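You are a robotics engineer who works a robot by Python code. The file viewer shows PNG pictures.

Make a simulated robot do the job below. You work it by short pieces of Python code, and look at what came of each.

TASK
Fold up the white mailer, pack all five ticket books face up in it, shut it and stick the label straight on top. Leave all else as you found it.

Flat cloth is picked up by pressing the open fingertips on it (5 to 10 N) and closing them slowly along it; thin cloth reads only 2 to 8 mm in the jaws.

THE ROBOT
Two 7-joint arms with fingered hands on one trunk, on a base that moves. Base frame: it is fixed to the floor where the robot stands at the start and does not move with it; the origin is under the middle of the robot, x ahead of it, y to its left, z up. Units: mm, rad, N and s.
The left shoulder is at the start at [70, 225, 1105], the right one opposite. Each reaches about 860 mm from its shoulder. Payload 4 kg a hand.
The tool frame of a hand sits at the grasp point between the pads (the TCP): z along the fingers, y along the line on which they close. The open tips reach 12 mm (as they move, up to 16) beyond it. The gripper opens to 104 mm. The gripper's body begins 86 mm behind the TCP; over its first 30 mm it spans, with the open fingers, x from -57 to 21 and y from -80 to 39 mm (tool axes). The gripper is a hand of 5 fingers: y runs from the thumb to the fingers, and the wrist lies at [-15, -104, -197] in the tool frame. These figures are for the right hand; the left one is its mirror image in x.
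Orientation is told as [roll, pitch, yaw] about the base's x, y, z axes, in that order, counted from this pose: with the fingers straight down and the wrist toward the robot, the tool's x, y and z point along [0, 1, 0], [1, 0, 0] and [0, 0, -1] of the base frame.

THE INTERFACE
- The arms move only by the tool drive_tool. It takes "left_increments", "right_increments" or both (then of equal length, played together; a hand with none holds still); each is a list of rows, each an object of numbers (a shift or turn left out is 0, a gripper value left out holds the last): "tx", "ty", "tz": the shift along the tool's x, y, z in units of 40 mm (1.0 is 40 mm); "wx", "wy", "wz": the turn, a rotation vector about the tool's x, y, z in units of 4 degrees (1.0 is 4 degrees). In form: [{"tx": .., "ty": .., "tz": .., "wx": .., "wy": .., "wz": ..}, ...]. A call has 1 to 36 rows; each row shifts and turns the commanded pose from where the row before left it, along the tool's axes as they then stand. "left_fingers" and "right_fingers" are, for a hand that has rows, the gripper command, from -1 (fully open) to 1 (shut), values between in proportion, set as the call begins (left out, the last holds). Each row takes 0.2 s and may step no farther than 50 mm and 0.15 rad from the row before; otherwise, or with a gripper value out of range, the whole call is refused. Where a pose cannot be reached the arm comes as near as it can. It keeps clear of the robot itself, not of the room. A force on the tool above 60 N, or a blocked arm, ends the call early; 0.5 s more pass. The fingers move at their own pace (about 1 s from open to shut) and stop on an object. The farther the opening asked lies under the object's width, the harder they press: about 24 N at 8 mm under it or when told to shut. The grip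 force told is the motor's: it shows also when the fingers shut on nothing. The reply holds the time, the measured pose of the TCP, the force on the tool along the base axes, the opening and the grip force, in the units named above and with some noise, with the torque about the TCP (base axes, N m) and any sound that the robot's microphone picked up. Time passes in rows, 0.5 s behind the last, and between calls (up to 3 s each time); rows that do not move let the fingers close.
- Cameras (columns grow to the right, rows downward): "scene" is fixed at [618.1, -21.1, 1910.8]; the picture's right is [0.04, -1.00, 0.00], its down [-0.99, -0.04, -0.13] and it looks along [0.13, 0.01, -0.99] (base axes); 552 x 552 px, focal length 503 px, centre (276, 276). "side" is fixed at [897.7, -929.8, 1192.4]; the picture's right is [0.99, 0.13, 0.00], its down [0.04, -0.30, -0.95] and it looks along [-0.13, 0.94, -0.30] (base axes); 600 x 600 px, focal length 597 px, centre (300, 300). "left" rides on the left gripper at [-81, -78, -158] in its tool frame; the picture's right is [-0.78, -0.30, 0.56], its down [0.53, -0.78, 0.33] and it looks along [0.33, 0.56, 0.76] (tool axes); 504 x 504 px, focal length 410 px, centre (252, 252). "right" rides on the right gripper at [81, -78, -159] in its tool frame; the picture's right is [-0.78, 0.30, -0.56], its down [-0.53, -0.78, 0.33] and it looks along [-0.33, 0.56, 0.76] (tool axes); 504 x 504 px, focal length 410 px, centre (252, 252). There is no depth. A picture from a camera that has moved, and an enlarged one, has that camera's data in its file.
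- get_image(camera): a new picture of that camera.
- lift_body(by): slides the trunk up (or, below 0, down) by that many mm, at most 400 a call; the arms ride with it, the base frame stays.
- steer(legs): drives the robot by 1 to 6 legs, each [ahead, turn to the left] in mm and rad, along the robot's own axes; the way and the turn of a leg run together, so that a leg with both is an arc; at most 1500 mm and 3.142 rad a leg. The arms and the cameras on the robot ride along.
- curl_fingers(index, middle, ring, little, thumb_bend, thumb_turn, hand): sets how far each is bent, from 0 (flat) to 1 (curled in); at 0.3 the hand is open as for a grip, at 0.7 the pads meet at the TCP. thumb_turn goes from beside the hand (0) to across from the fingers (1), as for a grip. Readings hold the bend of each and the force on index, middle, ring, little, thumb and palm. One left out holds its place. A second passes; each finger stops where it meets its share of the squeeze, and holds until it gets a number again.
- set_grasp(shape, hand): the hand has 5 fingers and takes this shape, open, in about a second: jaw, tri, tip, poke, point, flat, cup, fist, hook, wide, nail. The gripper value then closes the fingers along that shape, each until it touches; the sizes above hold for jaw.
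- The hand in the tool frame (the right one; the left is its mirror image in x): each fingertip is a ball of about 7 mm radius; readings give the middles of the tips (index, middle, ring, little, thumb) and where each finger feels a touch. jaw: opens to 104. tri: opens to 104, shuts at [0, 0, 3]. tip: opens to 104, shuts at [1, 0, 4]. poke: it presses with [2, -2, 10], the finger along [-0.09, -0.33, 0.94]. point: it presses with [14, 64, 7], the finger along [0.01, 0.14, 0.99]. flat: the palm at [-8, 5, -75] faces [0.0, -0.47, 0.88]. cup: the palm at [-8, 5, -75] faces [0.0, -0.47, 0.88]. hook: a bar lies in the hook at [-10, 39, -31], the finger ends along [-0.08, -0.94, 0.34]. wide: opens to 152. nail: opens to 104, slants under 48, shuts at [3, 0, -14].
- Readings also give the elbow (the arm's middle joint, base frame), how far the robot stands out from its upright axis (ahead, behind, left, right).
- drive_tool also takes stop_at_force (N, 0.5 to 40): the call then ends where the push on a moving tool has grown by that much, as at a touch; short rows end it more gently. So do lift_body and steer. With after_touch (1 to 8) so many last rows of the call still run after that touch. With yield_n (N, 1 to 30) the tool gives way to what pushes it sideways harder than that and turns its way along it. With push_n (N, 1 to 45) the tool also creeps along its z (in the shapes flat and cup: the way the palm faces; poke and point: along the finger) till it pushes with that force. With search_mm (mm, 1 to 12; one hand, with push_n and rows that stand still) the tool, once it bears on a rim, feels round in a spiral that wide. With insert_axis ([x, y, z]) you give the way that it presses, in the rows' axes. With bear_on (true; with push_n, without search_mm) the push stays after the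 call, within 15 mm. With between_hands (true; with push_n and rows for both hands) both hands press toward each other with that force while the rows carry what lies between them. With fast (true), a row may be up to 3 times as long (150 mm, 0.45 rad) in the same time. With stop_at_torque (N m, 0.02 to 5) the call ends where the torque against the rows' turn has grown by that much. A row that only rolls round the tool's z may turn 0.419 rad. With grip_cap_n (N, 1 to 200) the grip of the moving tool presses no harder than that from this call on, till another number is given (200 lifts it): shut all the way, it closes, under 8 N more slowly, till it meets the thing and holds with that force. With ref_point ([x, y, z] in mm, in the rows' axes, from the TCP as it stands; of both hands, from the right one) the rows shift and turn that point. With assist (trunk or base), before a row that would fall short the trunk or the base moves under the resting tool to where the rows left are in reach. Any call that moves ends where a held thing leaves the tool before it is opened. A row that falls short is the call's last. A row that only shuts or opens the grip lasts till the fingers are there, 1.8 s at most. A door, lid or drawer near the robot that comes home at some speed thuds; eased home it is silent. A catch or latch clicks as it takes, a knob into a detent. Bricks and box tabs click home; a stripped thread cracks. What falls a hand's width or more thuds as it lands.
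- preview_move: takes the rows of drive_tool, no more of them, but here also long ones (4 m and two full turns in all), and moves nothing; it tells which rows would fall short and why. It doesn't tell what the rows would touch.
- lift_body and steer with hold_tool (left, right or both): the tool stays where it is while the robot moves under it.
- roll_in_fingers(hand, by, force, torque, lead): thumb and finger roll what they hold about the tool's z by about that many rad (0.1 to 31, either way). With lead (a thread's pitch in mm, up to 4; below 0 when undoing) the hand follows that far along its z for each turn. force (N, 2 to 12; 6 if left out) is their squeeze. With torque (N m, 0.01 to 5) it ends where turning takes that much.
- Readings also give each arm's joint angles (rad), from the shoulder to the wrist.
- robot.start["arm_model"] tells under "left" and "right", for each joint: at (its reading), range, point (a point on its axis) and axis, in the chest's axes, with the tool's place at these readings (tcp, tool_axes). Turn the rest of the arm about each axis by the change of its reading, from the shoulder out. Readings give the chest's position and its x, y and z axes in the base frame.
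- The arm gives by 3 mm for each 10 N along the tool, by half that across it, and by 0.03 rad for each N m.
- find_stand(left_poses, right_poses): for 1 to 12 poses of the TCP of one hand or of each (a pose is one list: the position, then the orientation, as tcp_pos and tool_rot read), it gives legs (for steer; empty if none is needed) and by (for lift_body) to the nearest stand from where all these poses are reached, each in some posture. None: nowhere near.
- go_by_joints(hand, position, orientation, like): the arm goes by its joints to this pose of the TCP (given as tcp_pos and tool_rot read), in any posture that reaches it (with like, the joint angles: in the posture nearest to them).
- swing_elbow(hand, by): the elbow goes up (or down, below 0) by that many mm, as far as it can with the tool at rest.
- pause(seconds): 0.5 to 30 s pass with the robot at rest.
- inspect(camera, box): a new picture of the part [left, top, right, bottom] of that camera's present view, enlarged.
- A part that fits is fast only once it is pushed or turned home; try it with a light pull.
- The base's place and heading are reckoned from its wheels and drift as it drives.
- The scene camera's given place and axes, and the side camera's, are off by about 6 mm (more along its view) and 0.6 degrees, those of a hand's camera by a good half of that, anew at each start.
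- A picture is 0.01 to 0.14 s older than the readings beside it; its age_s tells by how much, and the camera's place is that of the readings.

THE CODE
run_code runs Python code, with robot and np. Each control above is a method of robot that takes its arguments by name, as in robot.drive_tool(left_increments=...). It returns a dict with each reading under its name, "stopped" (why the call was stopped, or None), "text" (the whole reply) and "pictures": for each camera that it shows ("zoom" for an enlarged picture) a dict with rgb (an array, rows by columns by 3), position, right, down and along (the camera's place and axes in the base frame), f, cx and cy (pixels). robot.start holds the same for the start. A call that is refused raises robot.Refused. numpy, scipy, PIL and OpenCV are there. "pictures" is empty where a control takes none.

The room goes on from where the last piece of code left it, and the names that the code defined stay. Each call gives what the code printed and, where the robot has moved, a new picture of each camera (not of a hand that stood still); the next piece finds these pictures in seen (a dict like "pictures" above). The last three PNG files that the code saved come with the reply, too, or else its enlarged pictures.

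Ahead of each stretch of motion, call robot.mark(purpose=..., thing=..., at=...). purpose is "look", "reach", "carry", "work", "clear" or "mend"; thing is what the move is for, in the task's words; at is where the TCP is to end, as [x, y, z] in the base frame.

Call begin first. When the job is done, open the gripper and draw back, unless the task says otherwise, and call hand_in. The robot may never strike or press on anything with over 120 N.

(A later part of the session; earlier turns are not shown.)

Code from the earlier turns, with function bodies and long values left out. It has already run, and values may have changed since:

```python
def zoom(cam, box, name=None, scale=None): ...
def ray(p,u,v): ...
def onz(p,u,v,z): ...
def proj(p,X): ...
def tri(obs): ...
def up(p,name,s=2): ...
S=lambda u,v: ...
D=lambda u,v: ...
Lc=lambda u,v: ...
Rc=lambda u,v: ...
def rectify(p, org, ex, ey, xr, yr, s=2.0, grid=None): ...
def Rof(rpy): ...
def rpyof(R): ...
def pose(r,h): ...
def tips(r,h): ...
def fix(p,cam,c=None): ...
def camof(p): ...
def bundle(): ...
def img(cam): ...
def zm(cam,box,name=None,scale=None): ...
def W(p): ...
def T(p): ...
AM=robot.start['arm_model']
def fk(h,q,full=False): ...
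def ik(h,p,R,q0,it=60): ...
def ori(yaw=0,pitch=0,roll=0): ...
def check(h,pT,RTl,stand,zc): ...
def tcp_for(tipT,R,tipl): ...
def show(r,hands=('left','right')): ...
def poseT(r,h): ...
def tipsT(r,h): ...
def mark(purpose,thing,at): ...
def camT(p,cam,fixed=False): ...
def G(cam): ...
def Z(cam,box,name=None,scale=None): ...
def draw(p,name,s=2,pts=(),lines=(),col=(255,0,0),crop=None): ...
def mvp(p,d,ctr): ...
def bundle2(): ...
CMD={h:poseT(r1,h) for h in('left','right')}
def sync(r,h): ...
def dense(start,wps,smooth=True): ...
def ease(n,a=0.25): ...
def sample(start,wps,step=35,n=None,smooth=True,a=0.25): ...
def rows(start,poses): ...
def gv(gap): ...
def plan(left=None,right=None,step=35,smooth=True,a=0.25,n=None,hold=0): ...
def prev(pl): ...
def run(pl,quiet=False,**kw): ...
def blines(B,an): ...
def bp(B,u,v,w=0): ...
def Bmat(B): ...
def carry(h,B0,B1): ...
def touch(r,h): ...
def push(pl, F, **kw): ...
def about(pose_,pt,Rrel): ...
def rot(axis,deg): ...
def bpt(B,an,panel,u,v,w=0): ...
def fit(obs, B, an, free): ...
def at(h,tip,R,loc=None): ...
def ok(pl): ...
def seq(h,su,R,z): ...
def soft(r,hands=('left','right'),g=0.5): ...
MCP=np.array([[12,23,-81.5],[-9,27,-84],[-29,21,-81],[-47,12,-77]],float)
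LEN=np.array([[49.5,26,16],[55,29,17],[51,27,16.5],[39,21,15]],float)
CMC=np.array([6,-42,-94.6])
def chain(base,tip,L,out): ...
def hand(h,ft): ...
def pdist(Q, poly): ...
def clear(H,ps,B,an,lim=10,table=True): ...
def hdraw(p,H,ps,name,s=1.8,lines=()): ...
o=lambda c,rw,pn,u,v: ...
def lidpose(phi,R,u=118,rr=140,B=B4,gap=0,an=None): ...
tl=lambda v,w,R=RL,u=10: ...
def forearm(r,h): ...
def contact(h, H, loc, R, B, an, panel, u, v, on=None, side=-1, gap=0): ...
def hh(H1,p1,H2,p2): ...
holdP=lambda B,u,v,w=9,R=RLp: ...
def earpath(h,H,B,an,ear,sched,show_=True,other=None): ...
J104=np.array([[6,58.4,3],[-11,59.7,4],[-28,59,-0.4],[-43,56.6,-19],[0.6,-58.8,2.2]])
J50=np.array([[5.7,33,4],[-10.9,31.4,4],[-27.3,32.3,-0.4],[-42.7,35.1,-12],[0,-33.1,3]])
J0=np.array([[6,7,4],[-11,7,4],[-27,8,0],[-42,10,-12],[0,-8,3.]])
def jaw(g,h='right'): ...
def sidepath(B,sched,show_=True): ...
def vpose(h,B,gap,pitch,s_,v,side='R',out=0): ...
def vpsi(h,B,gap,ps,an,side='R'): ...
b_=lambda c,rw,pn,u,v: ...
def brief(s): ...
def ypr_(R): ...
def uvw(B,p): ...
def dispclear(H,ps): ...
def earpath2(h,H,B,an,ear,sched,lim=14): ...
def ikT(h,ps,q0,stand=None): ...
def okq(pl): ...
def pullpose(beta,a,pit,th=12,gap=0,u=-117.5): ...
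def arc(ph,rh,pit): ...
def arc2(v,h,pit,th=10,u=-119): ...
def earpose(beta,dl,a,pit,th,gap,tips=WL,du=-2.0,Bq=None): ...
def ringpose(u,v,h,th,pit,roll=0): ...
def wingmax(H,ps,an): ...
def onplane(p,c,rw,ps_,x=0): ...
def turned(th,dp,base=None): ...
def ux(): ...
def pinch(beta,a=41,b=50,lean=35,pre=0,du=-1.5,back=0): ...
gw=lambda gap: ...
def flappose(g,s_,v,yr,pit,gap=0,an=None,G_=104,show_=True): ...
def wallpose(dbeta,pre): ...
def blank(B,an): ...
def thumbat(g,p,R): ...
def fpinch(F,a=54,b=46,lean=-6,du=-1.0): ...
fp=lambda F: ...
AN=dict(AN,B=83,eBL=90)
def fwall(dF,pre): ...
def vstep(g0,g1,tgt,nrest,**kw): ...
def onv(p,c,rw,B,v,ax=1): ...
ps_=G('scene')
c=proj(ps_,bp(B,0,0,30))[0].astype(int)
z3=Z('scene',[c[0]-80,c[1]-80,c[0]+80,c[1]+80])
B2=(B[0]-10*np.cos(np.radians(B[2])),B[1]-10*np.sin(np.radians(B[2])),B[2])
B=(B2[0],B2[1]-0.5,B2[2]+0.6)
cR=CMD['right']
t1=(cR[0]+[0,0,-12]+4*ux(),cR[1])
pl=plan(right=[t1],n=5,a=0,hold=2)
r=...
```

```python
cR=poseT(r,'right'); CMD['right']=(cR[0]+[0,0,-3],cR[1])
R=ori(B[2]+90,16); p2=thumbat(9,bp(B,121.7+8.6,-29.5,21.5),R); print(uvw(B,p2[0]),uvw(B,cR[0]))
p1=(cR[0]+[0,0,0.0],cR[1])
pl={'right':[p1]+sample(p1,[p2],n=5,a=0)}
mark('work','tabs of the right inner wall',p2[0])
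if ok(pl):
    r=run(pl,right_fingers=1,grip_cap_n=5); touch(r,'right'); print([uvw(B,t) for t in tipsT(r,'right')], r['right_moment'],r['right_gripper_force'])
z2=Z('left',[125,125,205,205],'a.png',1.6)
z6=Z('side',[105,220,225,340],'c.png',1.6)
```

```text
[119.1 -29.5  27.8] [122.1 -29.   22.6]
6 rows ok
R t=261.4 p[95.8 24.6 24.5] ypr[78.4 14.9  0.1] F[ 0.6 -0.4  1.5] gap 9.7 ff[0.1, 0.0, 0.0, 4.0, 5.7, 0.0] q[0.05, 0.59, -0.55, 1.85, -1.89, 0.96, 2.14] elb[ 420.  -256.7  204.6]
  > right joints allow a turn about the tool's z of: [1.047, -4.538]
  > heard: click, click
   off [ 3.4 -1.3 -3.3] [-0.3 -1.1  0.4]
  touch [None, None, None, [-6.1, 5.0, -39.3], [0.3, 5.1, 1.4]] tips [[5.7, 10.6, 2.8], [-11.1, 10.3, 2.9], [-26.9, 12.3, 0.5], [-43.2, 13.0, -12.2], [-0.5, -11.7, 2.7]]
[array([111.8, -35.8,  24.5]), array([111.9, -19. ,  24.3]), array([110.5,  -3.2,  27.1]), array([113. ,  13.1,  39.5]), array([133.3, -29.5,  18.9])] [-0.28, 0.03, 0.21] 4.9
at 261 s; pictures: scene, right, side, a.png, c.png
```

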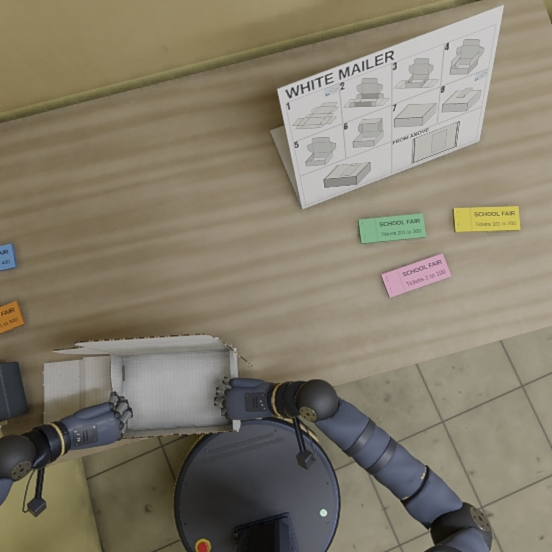

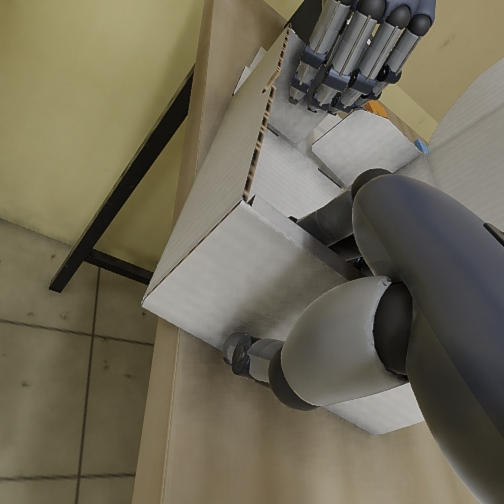

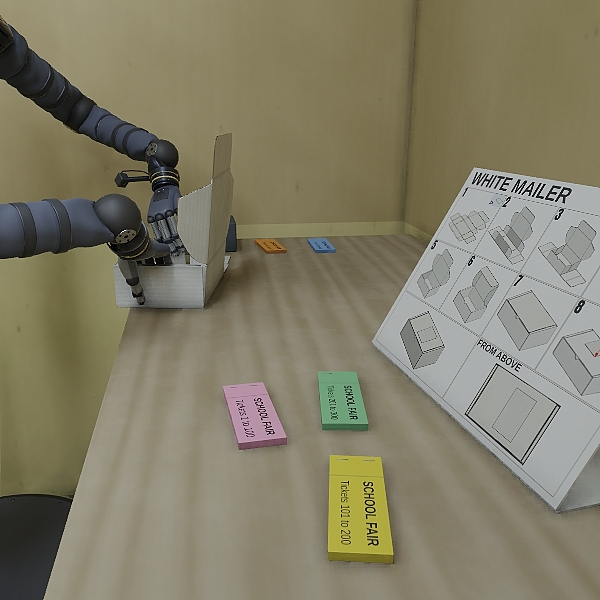

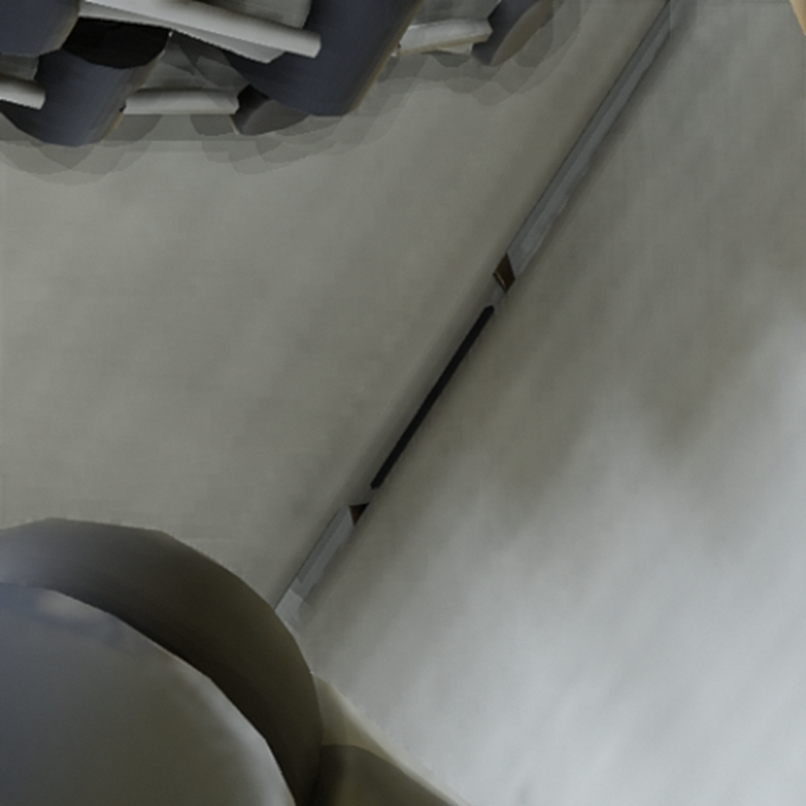

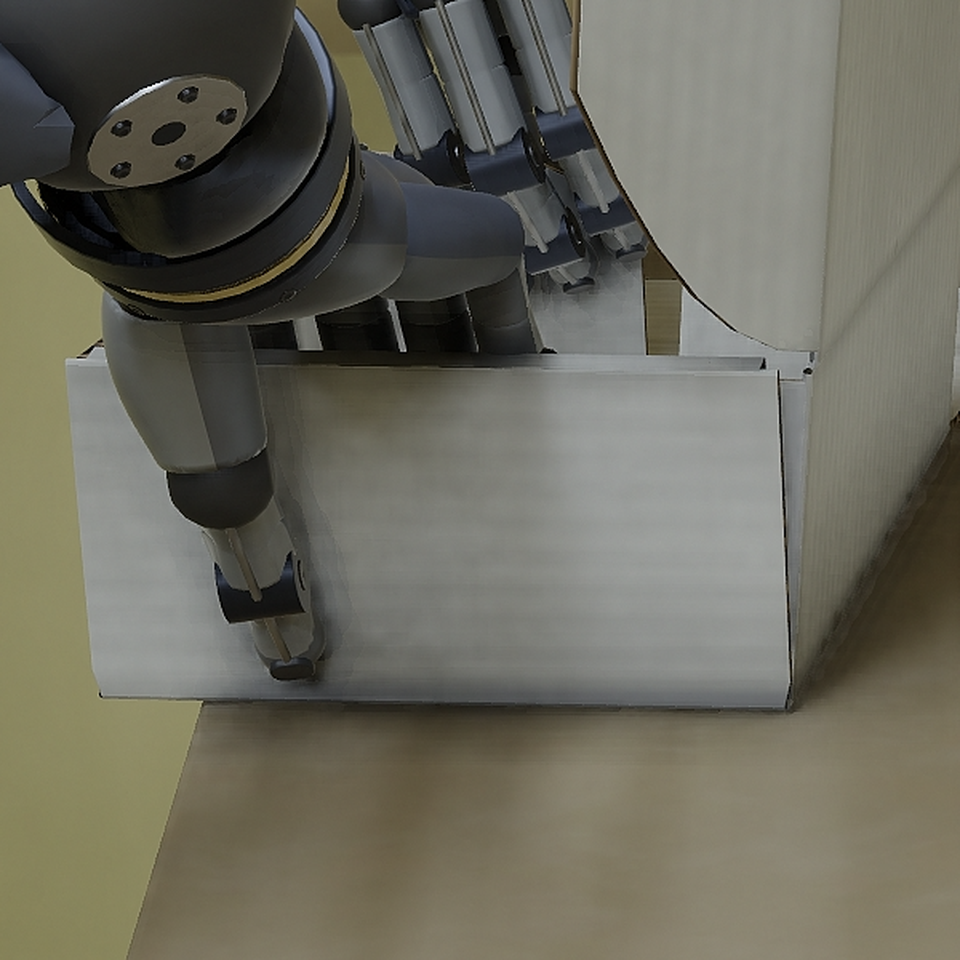

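```python
cR=CMD['right']; t1=(cR[0]+[0,0,-7]-1.0*ux(),ori(B[2]+90,14))
pl=plan(right=[t1],n=3,a=0,hold=1)
r=run(pl,stop_at_force=14); touch(r,'right'); show(r,['left']); print([uvw(B,t) for t in tipsT(r,'right')], r['right_moment'],r['right_gripper_force'])
z2=Z('left',[125,125,205,205],'a.png',1.6)
z6=Z('side',[105,220,225,340],'c.png',1.6)
```

```text
R t=262.4 p[97.5 25.1 22.1] ypr[78.6 13.6 -0.5] F[ 4.  -2.   8.2] gap 10.0 ff[0.4, 0.1, 0.0, 3.5, 7.7, 0.0] q[0.07, 0.59, -0.56, 1.85, -1.92, 0.97, 2.16] elb[ 417.4 -251.6  208.1]
  > right joints allow a turn about the tool's z of: [0.873, -4.538]
   off [ 6.1 -1.   1.3] [ 0.4 -0.5  0.4]
  touch [None, None, None, [-7.2, 5.5, -42.0], [-0.6, 5.8, 1.1]] tips [[5.7, 10.6, 2.8], [-10.8, 10.1, 3.9], [-26.9, 12.3, 0.5], [-42.0, 12.8, -11.7], [1.6, -11.0, 3.1]]
L t=262.4 p[-136.4   70.6   49.8] ypr[-103.1   -0.2   15.6] F[-1.   0.9 -0.4] gap 0.0 ff[2.4, 2.8, 2.5, 0.0, 9.4, 0.1] q[0.69, 0.95, -1.23, 1.84, 1.5, -0.79, -1.28] elb[-463.  -142.8  327.6]
  > right joints allow a turn about the tool's z of: [0.873, -4.538]
[array([113.4, -35. ,  21.8]), array([113.5, -18.5,  20.8]), array([112. ,  -2.4,  24.7]), array([114.3,  12.6,  36.8]), array([134.3, -30.7,  16.5])] [-0.18, -0.18, 0.16] 5.0
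at 262 s; pictures: scene, side, a.png, c.png
```

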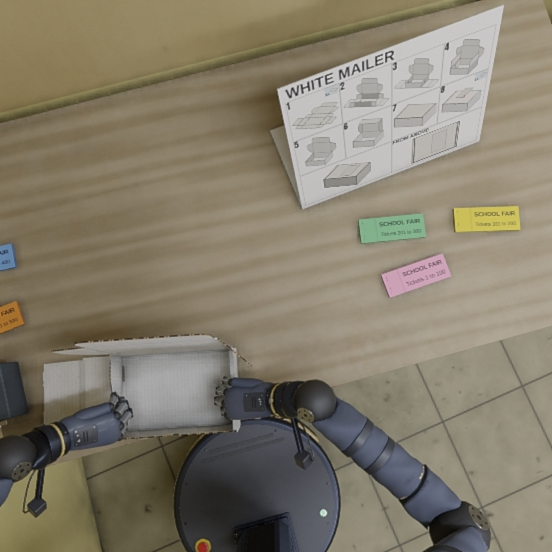

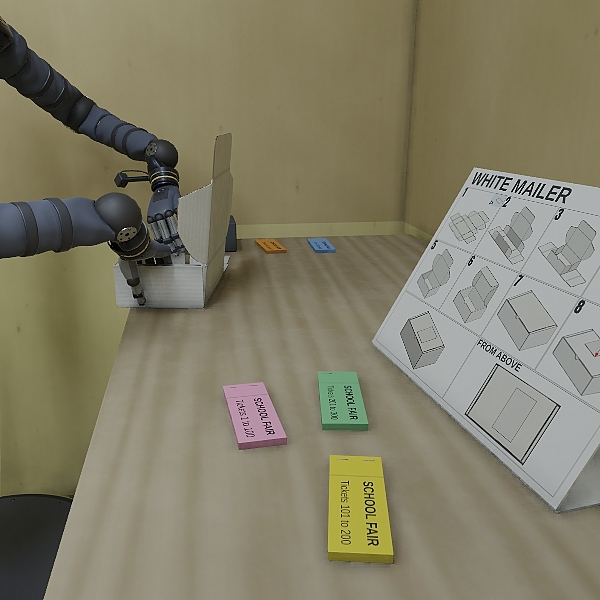

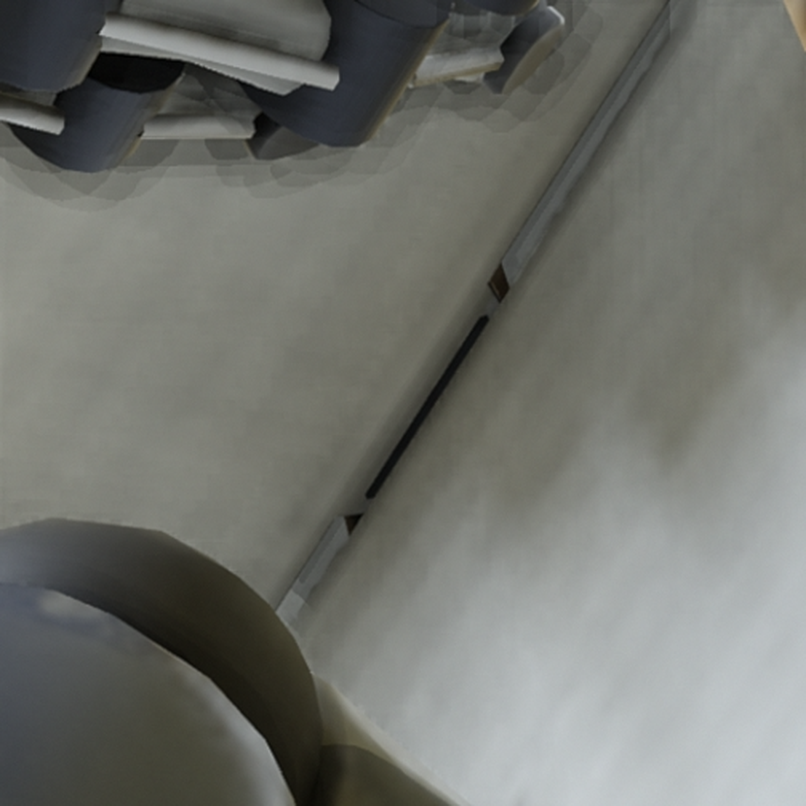

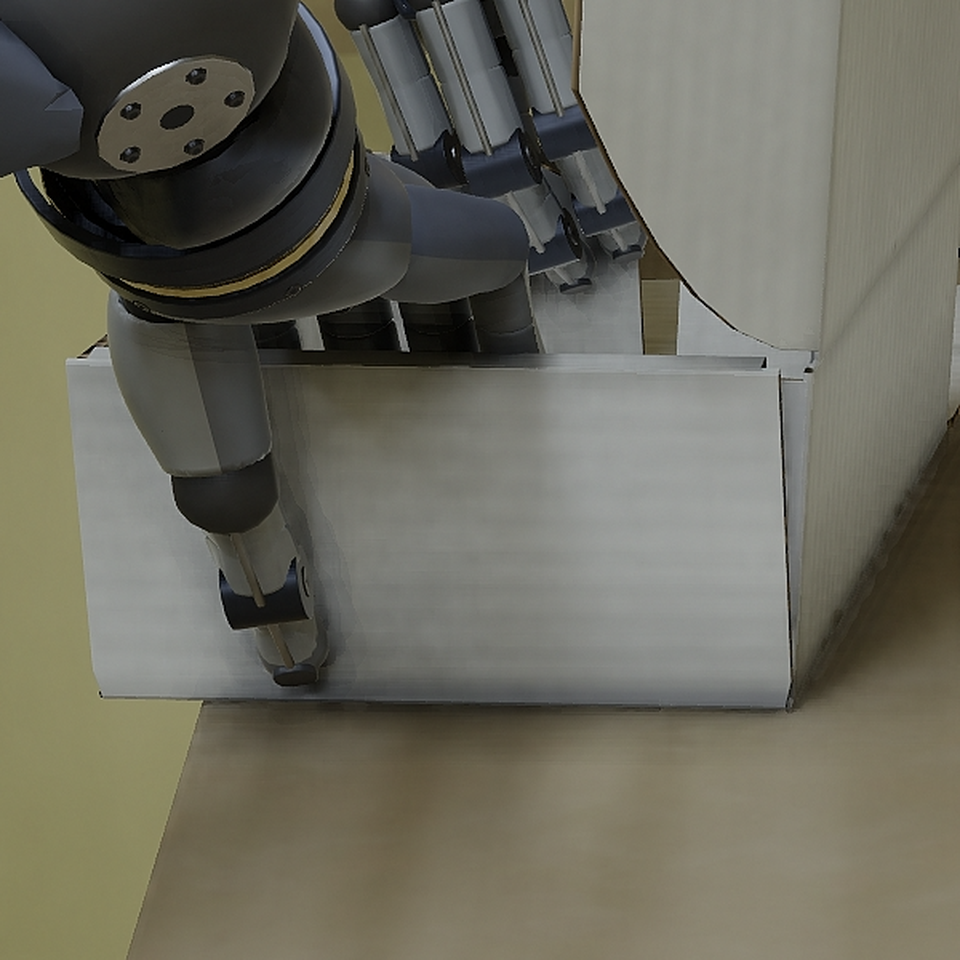

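```python
ps_=G('scene'); c=proj(ps_,bp(B,-60,0,30))[0].astype(int); z3=Z('scene',[c[0]-110,c[1]-110,c[0]+110,c[1]+110])
B2=(B[0]+4.5*np.cos(np.radians(B[2])),B[1]+4.5*np.sin(np.radians(B[2])),B[2])
draw(z3,'b.png',1.8,lines=blines(B2,dict(AN,B=85,iR=180)))
print(B2)
print(J0,J50,J104,MCP,LEN,CMC)
H=hand('left',jaw(104,'left'))
for p,rd,n in zip(*H):
    if n[0] in 'MT': print(n,np.round(p,0),round(rd,1),end='; ')
```

```text
(np.float64(-13.662084374214539), np.float64(78.46757179374853), np.float64(-11.941546327406389))
[[  6.   7.   4.]
 [-11.   7.   4.]
 [-27.   8.   0.]
 [-42.  10. -12.]
 [  0.  -8.   3.]] [[  5.7  33.    4. ]
 [-10.9  31.4   4. ]
 [-27.3  32.3  -0.4]
 [-42.7  35.1 -12. ]
 [  0.  -33.1   3. ]] [[  6.   58.4   3. ]
 [-11.   59.7   4. ]
 [-28.   59.   -0.4]
 [-43.   56.6 -19. ]
 [  0.6 -58.8   2.2]] [[ 12.   23.  -81.5]
 [ -9.   27.  -84. ]
 [-29.   21.  -81. ]
 [-47.   12.  -77. ]] [[49.5 26.  16. ]
 [55.  29.  17. ]
 [51.  27.  16.5]
 [39.  21.  15. ]] [  6.  -42.  -94.6]
M0 [  9.  27. -84.] 9.0; M1 [  9.  32. -78.] 8.9; M1 [  9.  37. -72.] 8.7; M1 [  9.  42. -66.] 8.6; M1 [ 10.  46. -59.] 8.4; M1 [ 10.  51. -53.] 8.3; M1 [ 10.  56. -47.] 8.1; M1 [ 10.  61. -41.] 8.0; M2 [ 10.  62. -34.] 7.8; M2 [ 10.  63. -27.] 7.6; M2 [ 11.  64. -19.] 7.4; M2 [ 11.  65. -12.] 7.2; M3 [11. 62. -4.] 6.8; M3 [11. 60.  4.] 6.5; T1 [ -6. -46. -88.] 15.0; T1 [ -5. -50. -82.] 16.0; T1 [ -5. -54. -75.] 17.0; T1 [ -5. -57. -69.] 15.3; T1 [ -4. -61. -63.] 13.7; T1 [ -4. -65. -56.] 12.0; T2 [ -4. -66. -49.] 10.6; T2 [ -3. -66. -41.] 10.2; T2 [ -3. -66. -34.] 9.8; T2 [ -2. -67. -27.] 9.4; T2 [ -2. -67. -19.] 9.0; T3 [ -2. -64. -12.] 8.7; T3 [ -1. -62.  -5.] 8.3; T3 [ -1. -59.   2.] 8.0;
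at 262 s; pictures: b.png
```

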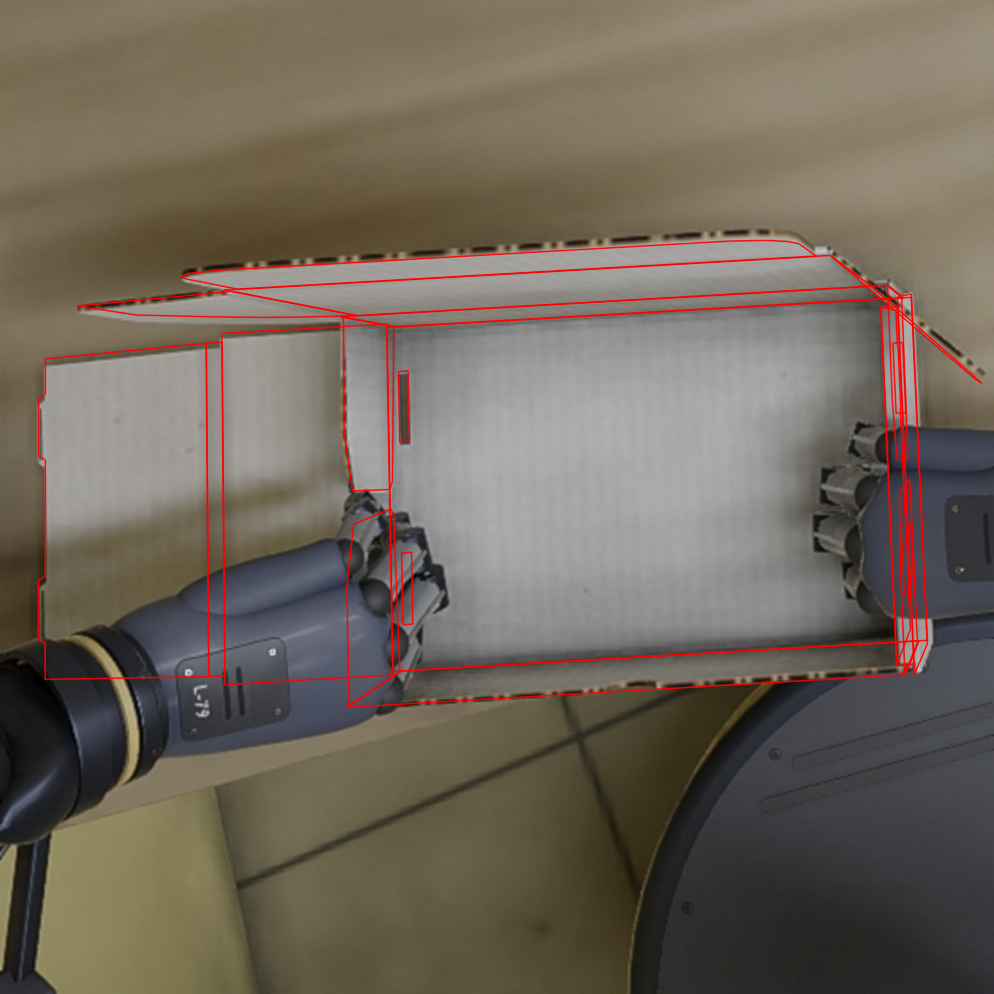

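```python
B=B2; AN.update(B=85,iR=180,oR=90,F=89,eFL=90,eBL=90,eFR=90,eBR=90,lid=0)
def rgrip(B,pit=7,w=19,v=-30): return thumbat(8,bp(B,121.7+7.3,v,w),ori(B[2]+90,pit))
BN=(95,84,20.)
sync(r,'left'); sync(r,'right')
cL=CMD['left']; print(uvw(B,rgrip(B)[0]),uvw(B,CMD['right'][0]))
def binterp(B0,B1,t): return tuple(np.array(B0)+(np.array(B1)-np.array(B0))*t)
g0=rgrip(B,8,17.5)
e=ease(11); Rr=sample(CMD['right'],[g0],n=2,a=0)+[g0]*2+[rgrip(binterp(B,BN,t),8,17.5+1.5*min(1,3*t)) for t in e]
Lw=at('left',bp(BN,-305,-38,35),ori(BN[2]-90,33),jaw(104,'left')[1])
L1=(cL[0]+[-3,-3,70],ori(-98,8,8))
L2=((L1[0]+Lw[0])/2+[10,-25,25],ori(-84,22,0))
Ll=[cL]+sample(cL,[L1,L2,Lw],n=14)
pl={'left':Ll,'right':Rr}; print(len(Ll),len(Rr)); ok(pl)
H=hand('left',jaw(104,'left')); q=np.array(r['left_joint angles']); qr=np.array(r['right_joint angles'])
for i,(ps,pr) in enumerate(zip(Ll,Rr)):
    b=B if i<4 else binterp(B,BN,e[i-4])
    q,ep,er,mg,el=ikT('left',ps,q); qr,ep2,er2,mg2,el2=ikT('right',pr,qr)
    print(i,ps[0].round(),clear(H,ps,b,AN,12),dispclear(H,ps),np.round(q,1).tolist(),el.round(),'|',np.round(qr,1).tolist())
print(AM['left']['range'] if 'range' in AM['left'] else AM['left'].keys())
```

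```text
[117.4 -30.   23.4] [119.8 -29.2  22.1]
15 15
15 rows ok
0 [-136.   71.   50.] [] (114, 'T1') [0.5, 0.9, -1.0, 1.8, 1.4, -0.9, -1.3] [-457. -164.  302.] | [0.1, 0.6, -0.6, 1.9, -2.0, 1.0, 2.2]
1 [-136.   71.   64.] [] (114, 'T1') [0.5, 0.9, -0.9, 1.9, 1.4, -1.0, -1.3] [-457. -168.  299.] | [0.1, 0.5, -0.5, 1.9, -2.1, 1.1, 2.3]
2 [-137.   70.   87.] [] (116, 'T2') [0.5, 0.9, -0.9, 1.9, 1.5, -1.0, -1.2] [-460. -167.  304.] | [0.1, 0.5, -0.5, 1.9, -2.1, 1.1, 2.3]
3 [-138.   69.  111.] [] (117, 'T2') [0.5, 0.9, -0.9, 1.9, 1.6, -1.0, -1.2] [-464. -167.  310.] | [0.1, 0.5, -0.5, 1.9, -2.1, 1.1, 2.3]
4 [-140.   67.  120.] [] (116, 'T2') [0.5, 0.9, -0.8, 1.9, 1.6, -1.1, -1.2] [-464. -172.  306.] | [0.1, 0.6, -0.6, 1.9, -2.0, 1.1, 2.3]
5 [-144.   54.  117.] [] (110, 'T2') [0.4, 0.9, -0.7, 1.9, 1.7, -1.1, -1.2] [-466. -194.  297.] | [0.2, 0.7, -0.7, 1.8, -1.9, 1.0, 2.2]
6 [-150.   30.  111.] [] (104, 'T2') [0.2, 0.9, -0.5, 2.0, 1.7, -1.1, -1.2] [-470. -228.  289.] | [0.4, 0.8, -0.9, 1.8, -1.7, 0.9, 2.2]
7 [-158.    1.  102.] [] (106, 'T1') [-0.0, 0.9, -0.4, 2.0, 1.7, -1.0, -1.3] [-471. -268.  283.] | [0.6, 0.9, -1.2, 1.7, -1.5, 0.8, 2.0]
8 [-167.  -25.   93.] [] (102, 'wrist') [-0.2, 0.9, -0.2, 2.0, 1.7, -1.1, -1.3] [-465. -306.  275.] | [0.7, 0.9, -1.3, 1.7, -1.4, 0.8, 1.9]
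9 [-176.  -41.   82.] [] (97, 'palm') [-0.3, 0.8, -0.1, 2.0, 1.7, -1.1, -1.4] [-448. -342.  263.] | [0.7, 0.9, -1.3, 1.6, -1.3, 0.9, 1.8]
10 [-187.  -55.   68.] [] (97, 'palm') [-0.4, 0.7, 0.0, 2.0, 1.7, -1.2, -1.5] [-421. -376.  247.] | [0.7, 0.9, -1.3, 1.5, -1.3, 0.9, 1.7]
11 [-198.  -67.   50.] [] (100, 'palm') [-0.5, 0.6, 0.1, 1.9, 1.7, -1.2, -1.6] [-392. -401.  235.] | [0.8, 0.8, -1.3, 1.5, -1.2, 1.0, 1.6]
12 [-210.  -76.   30.] [] (105, 'palm') [-0.5, 0.5, 0.2, 1.8, 1.8, -1.3, -1.7] [-368. -416.  226.] | [0.8, 0.8, -1.3, 1.4, -1.2, 1.1, 1.5]
13 [-219.  -82.   15.] [] (108, 'palm') [-0.5, 0.4, 0.3, 1.8, 1.8, -1.3, -1.7] [-354. -421.  221.] | [0.8, 0.8, -1.3, 1.4, -1.1, 1.1, 1.4]
14 [-224.  -84.    6.] [] (109, 'palm') [-0.5, 0.4, 0.3, 1.7, 1.8, -1.3, -1.8] [-347. -423.  217.] | [0.9, 0.8, -1.3, 1.3, -1.1, 1.2, 1.4]
[[-1.15192, 2.96706], [-0.40143, 2.56563], [-2.56563, 2.56563], [0.03491, 2.51327], [-2.86234, 2.86234], [-2.00713, 2.00713], [-3.00197, 3.00197]]
at 262 s; pictures: scene, side
```

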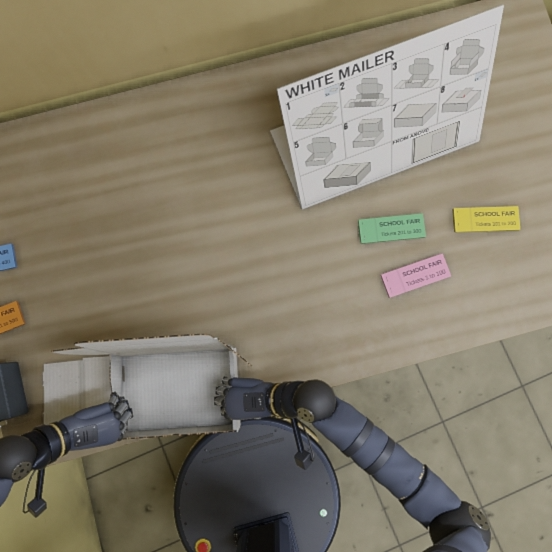

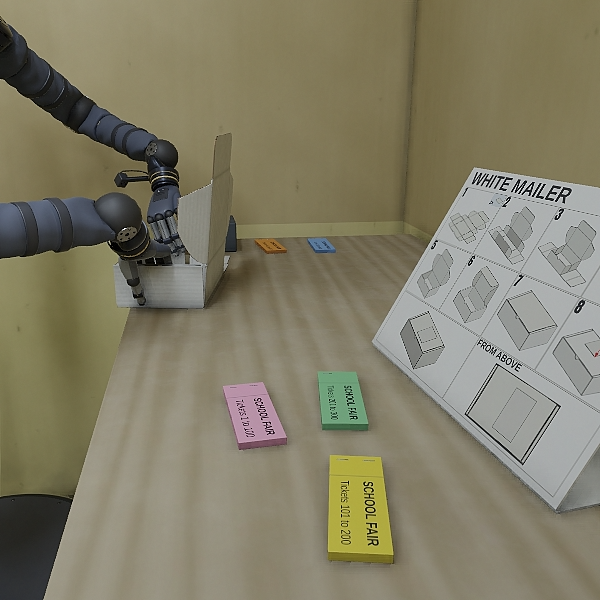

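```python
mark('carry','mailer (to let its left flap overhang the table edge)',Rr[-1][0])
r=run(pl,left_fingers=gw(135),right_fingers=1,grip_cap_n=200); touch(r,'right'); touch(r,'left')
B=BN
ps_=G('scene'); c=proj(ps_,bp(B,-60,0,30))[0].astype(int); z3=Z('scene',[c[0]-115,c[1]-115,c[0]+115,c[1]+115])
draw(z3,'b.png',1.8,lines=blines(B,AN)); pl_=G('left'); draw(pl_,'a.png',1.8,lines=blines(B,AN))
```

```text
L t=265.8 p[-221.5  -83.3    4.2] ypr[-69.6  33.5   0.1] F[ 0.6 -0.7  0. ] gap 134.7 ff[0.1, 0.0, 0.0, 0.0, 0.0, 0.0] q[-0.43, 1.11, -0.51, 1.71, 2.75, -0.73, -2.36] elb[-501.5 -328.6  337.9]
R t=265.8 p[212.8  94.5  18.9] ypr[109.7   8.1   0.5] F[-0.3 -0.7  2.7] gap 7.8 ff[15.4, 5.9, 1.1, 0.8, 22.2, 0.1] q[0.5, 0.61, -0.65, 1.31, -1.58, 1.5, 1.49] elb[ 420.6 -141.7  250.5]
  > left joints allow a turn about the tool's z of: [4.014, -2.094]
  > right joints allow a turn about the tool's z of: [1.745, -5.411]
   off [ 2.4  0.9 -1.6] [ 0.2 -0.4  0.4]
   off [-2.9 -1.5 -4.7] [-0.5 -0.  -0.2]
  touch [[-0.2, -4.1, -0.1], [1.4, -3.7, -0.9], [1.8, -5.1, -1.0], [-0.2, -5.3, 0.3], [-0.9, 2.9, -0.2]] tips [[9.2, 10.3, 3.3], [-12.5, 9.9, 2.8], [-28.4, 10.3, 0.2], [-41.5, 10.3, -12.8], [2.3, -6.0, 2.4]]
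  touch [None, None, None, None, None] tips [[-6.9, 74.2, -7.3], [10.9, 75.0, -6.0], [27.9, 74.6, -8.8], [43.0, 69.4, -28.0], [-0.6, -75.4, -8.4]]
at 266 s; pictures: scene, right, left, side, b.png, a.png
```

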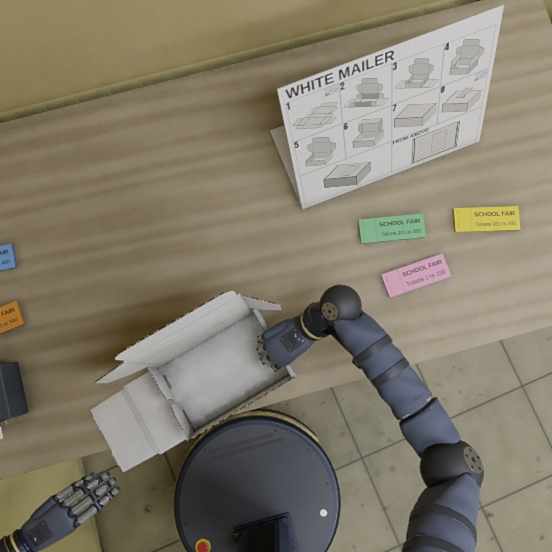

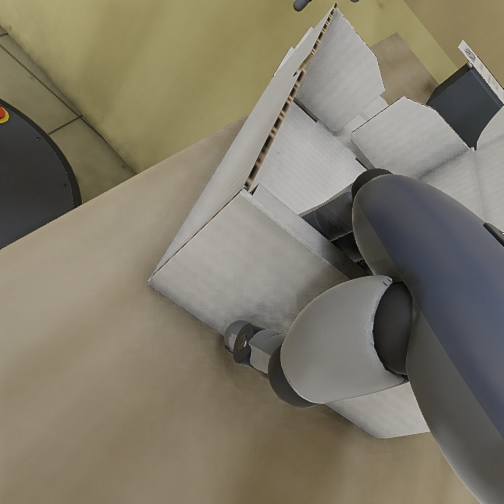

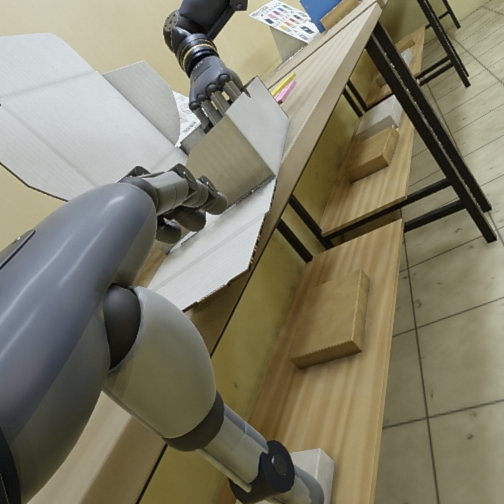

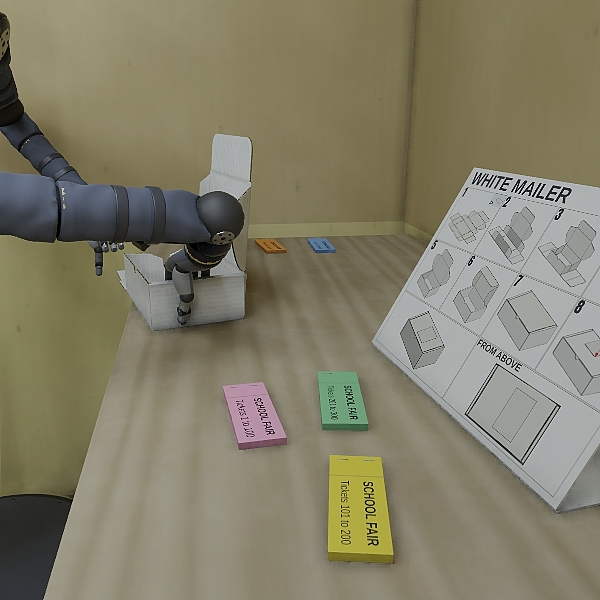

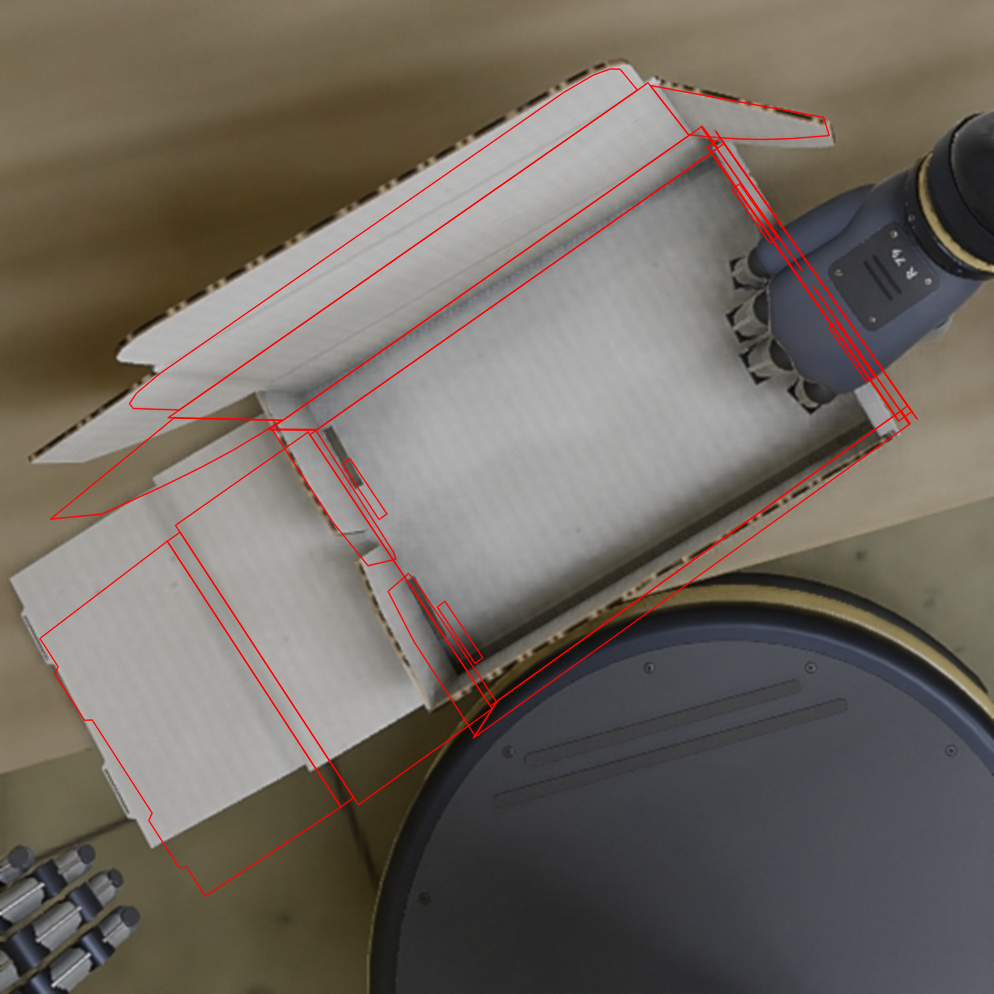

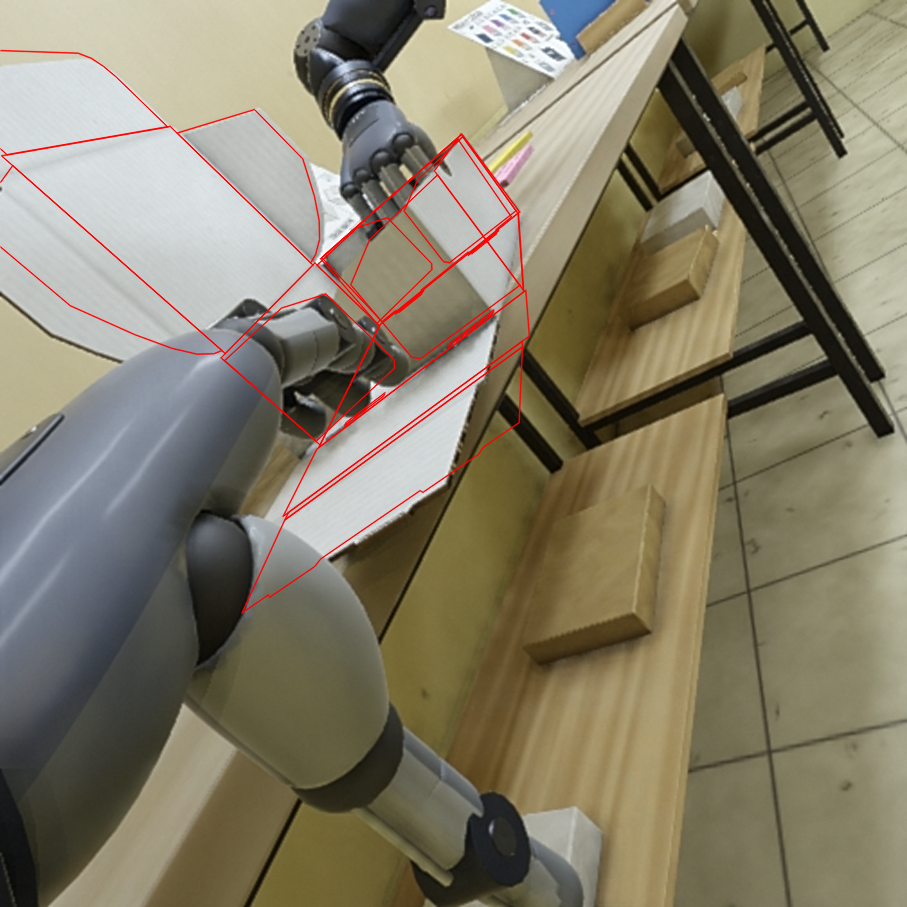

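```python
s=1.8
obs=[(z3,10/s,580/s,'iL',-279.6,72,1.5),(z3,152/s,848/s,'iL',-279.6,-72,1.5),(z3,310/s,771/s,'oL',-198,-79,1.5),(z3,153/s,478/s,'oL',-198,79,1.5),
(z3,329/s,429/s,'bot',-114.5,57,1.5),(z3,358/s,486/s,'bot',-114.5,25,1.5),(z3,429/s,710/s,'F',-118,-154.5,0),(z3,893/s,438/s,'F',118,-154.5,0),(z3,258/s,392/s,'B',-118,154.5,0),
(z3,340/s,535/s,'eBL',-191,137,0),(z3,360/s,560/s,'eFL',-191,-137,0),(z3,30/s,460/s,'wL',-178,275,0)]
b,an=fit(obs,B,AN,['X','Y','yaw','F','B','eBL','eFL','lid'])
draw(z3,'b.png',1.8,lines=blines(b,an)); draw(pl_,'a.png',1.8,lines=blines(b,an))
zr=Z('right',[270,0,470,200]); draw(zr,'c.png',1.8,lines=blines(b,an))
```

```text
fit {'X': 89.1, 'Y': 90.6, 'yaw': 15.1, 'F': 90.1, 'B': 85.4, 'eBL': 89.3, 'eFL': 90.2, 'lid': -0.9} res mm [1.2 0.5 0.7 0.6 0.5 1.2 1.2 0.7 1.  0.6 0.7 0. ]
at 266 s; pictures: b.png, a.png, c.png
```

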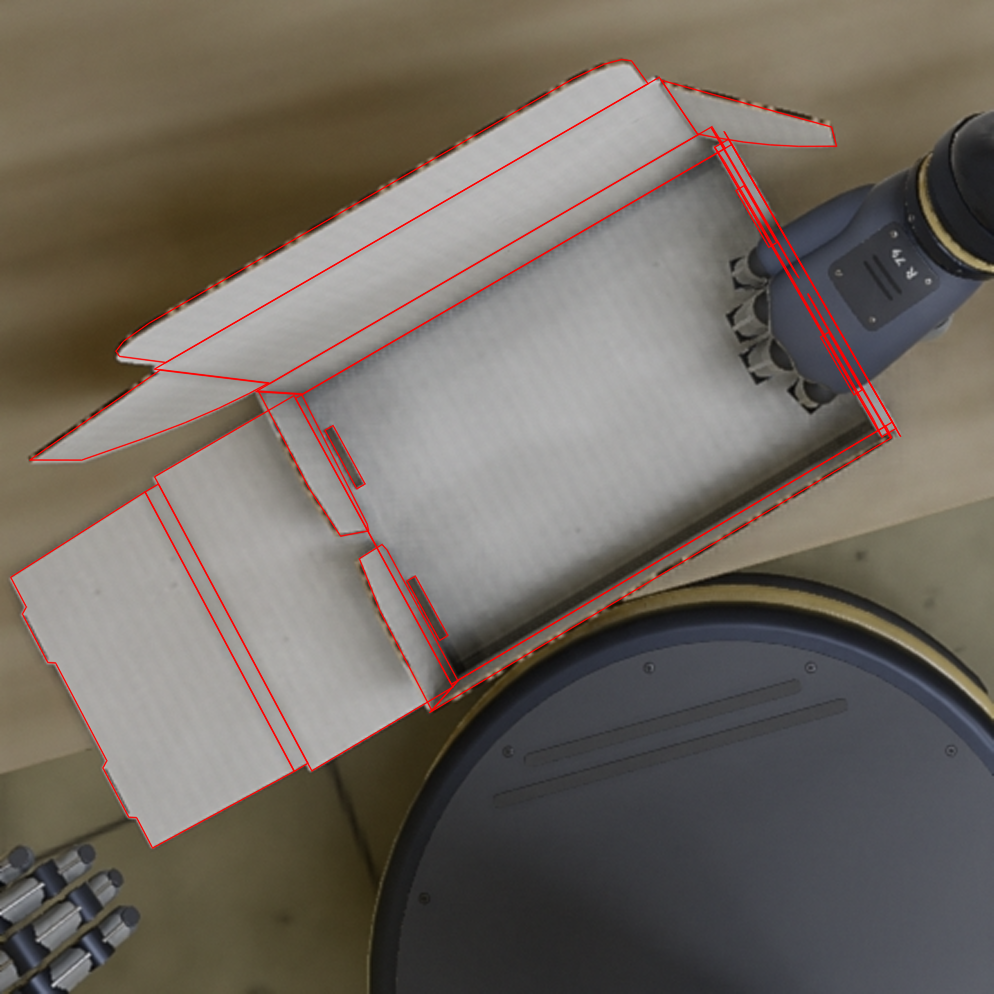

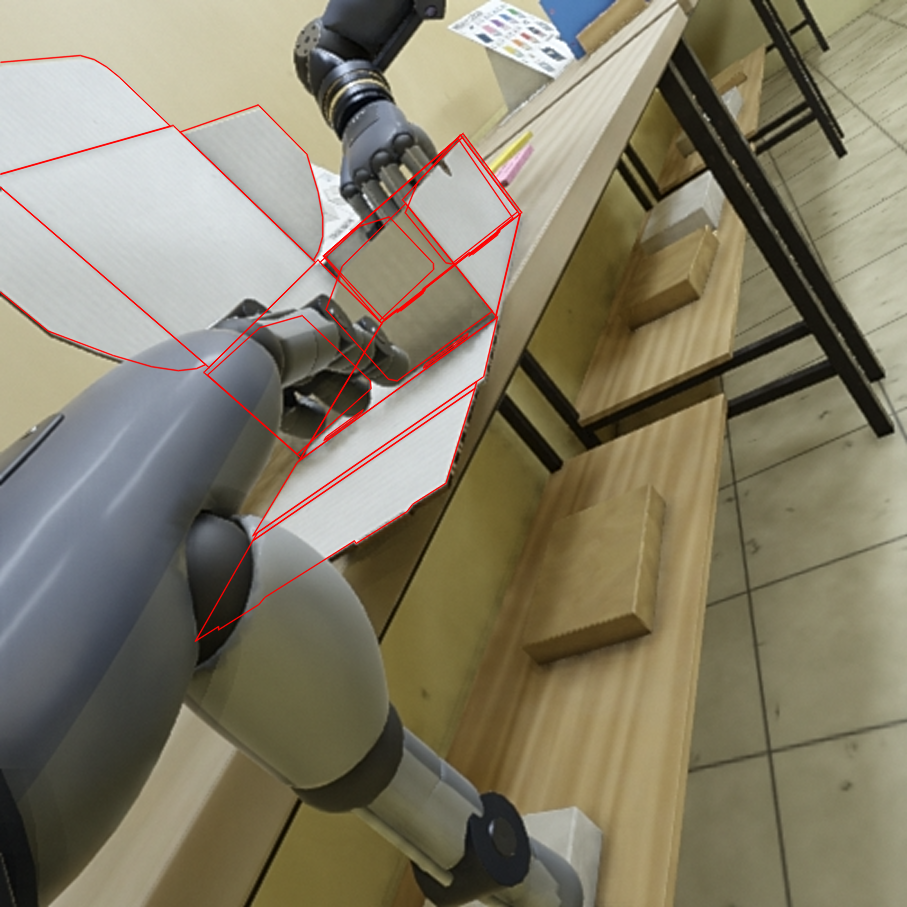

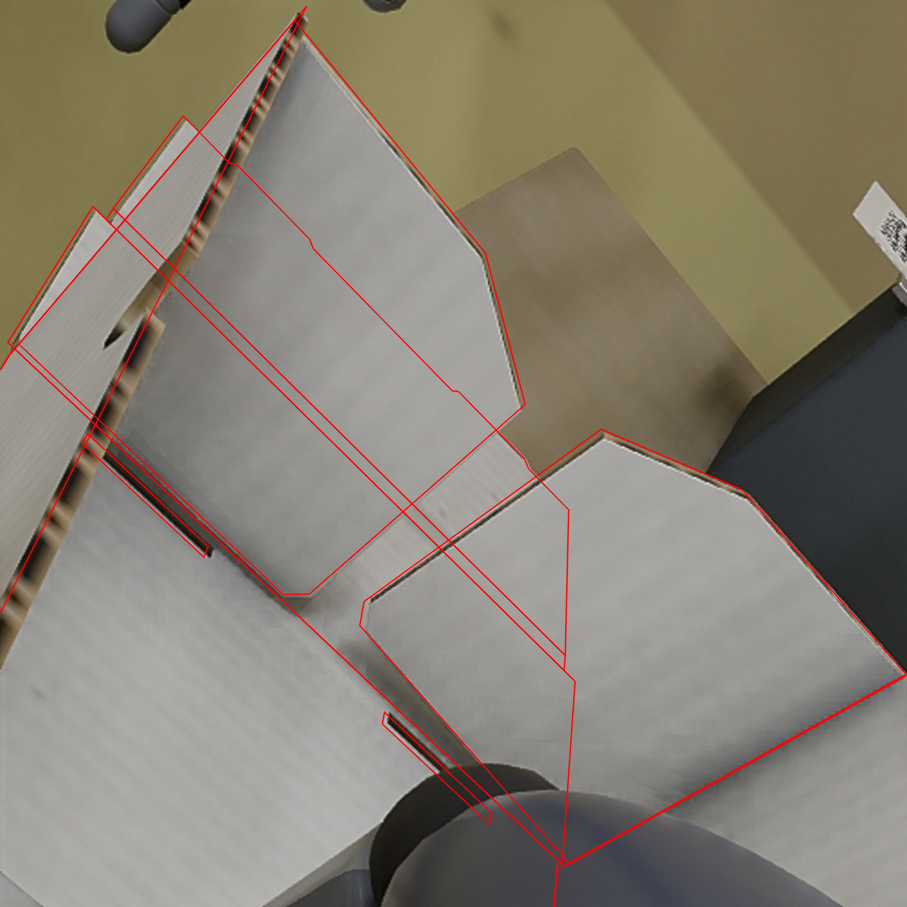

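```python
B=b[:3]; AN=an
JW=np.array(r['left_fingertips']); HW=hand('left',JW)
def lpose(g,psi,s_,v,pit,yr=0,J=JW,H=HW,gap=0,roll=0,B_=None):
    B_=B_ or B; an=dict(AN,oL=g,iL=psi); R=ori(B_[2]-90+yr,pit,roll)
    return contact('left',H,J[1],R,B_,an,'iL',-(205.3+s_),v,on=['iL'],gap=gap),an
ST=[(0,0,60,-56,35,12),(10,2,60,-55,35,11),(20,5,60,-54,35,10),(30,10,60,-52,35,8),(42,18,60,-50,35,6),(54,28,60,-47,34,4),(66,40,60,-44,33,2),(77,54,59,-41,31,0),(85,70,58,-38,28,0),(90,88,58,-35,23,0),(91,105,58,-32,17,0),(91,120,58,-29,10,0)]
SP=[]
for st in ST:
    ps,an=lpose(*st); SP.append(ps); print(st[:2],'tip',uvw(B,ps[0]+ps[1]@JW[1]),'tcp',ps[0].round(),[c for c in clear(HW,ps,B,an,12)])
cL=CMD['left']; print(uvw(B,cL[0]+cL[1]@JW[1]))
```

```text
(0, 0) tip [-265.3  -56.   -31.8] tcp [-199.  -69.  -80.] [(-0.0, 'iL', 'M2', [-283, -60, -9]), (5.7, 'table', 'L3')]
(10, 2) tip [-268.2  -55.     2.5] tcp [-203.  -68.  -45.] [(0.0, 'iL', 'M2', [-287, -59, -6]), (11.9, 'table', 'R3')]
(20, 5) tip [-263.7  -54.    36.1] tcp [-199.  -65.  -12.] [(-0.0, 'iL', 'M2', [-285, -56, -8])]
(30, 10) tip [-250.5  -52.    69.5] tcp [-188.  -57.   22.] [(0.0, 'iL', 'M2', [-280, -53, -9])]
(42, 18) tip [-222.7  -50.   104.6] tcp [-163.  -47.   57.] [(0.0, 'iL', 'M2', [-282, -51, -9])]
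(54, 28) tip [-185.6  -47.   128.3] tcp [-130.  -33.   81.] [(-0.0, 'iL', 'M3', [-265, -47, -8])]
(66, 40) tip [-144.4  -44.   138.4] tcp [-93. -17.  92.] [(-0.0, 'iL', 'M3', [-265, -44, -8])]
(77, 54) tip [-104.4  -41.   132.7] tcp [-57.  -3.  89.] [(-0.0, 'iL', 'M3', [-264, -41, -8])]
(85, 70) tip [-75.5 -38.  115.6] tcp [-32.   7.  75.] [(-0.0, 'iL', 'M3', [-263, -38, -8])]
(90, 88) tip [-58.9 -35.   93.1] tcp [-20.  14.  58.] [(-0.0, 'iL', 'M3', [-263, -35, -8])]
(91, 105) tip [-56.5 -32.   73.8] tcp [-22.  16.  46.] [(-0.0, 'iL', 'M3', [-263, -32, -8])]
(91, 120) tip [-60.1 -29.   58.3] tcp [-29.  18.  39.] [(-0.0, 'iL', 'M3', [-263, -29, -8]), (11.8, 'rL', 'L1', [-225, 5, -8])]
[-289.2  -71.5   51.7]
at 266 s; pictures: none, as the robot has not moved
```

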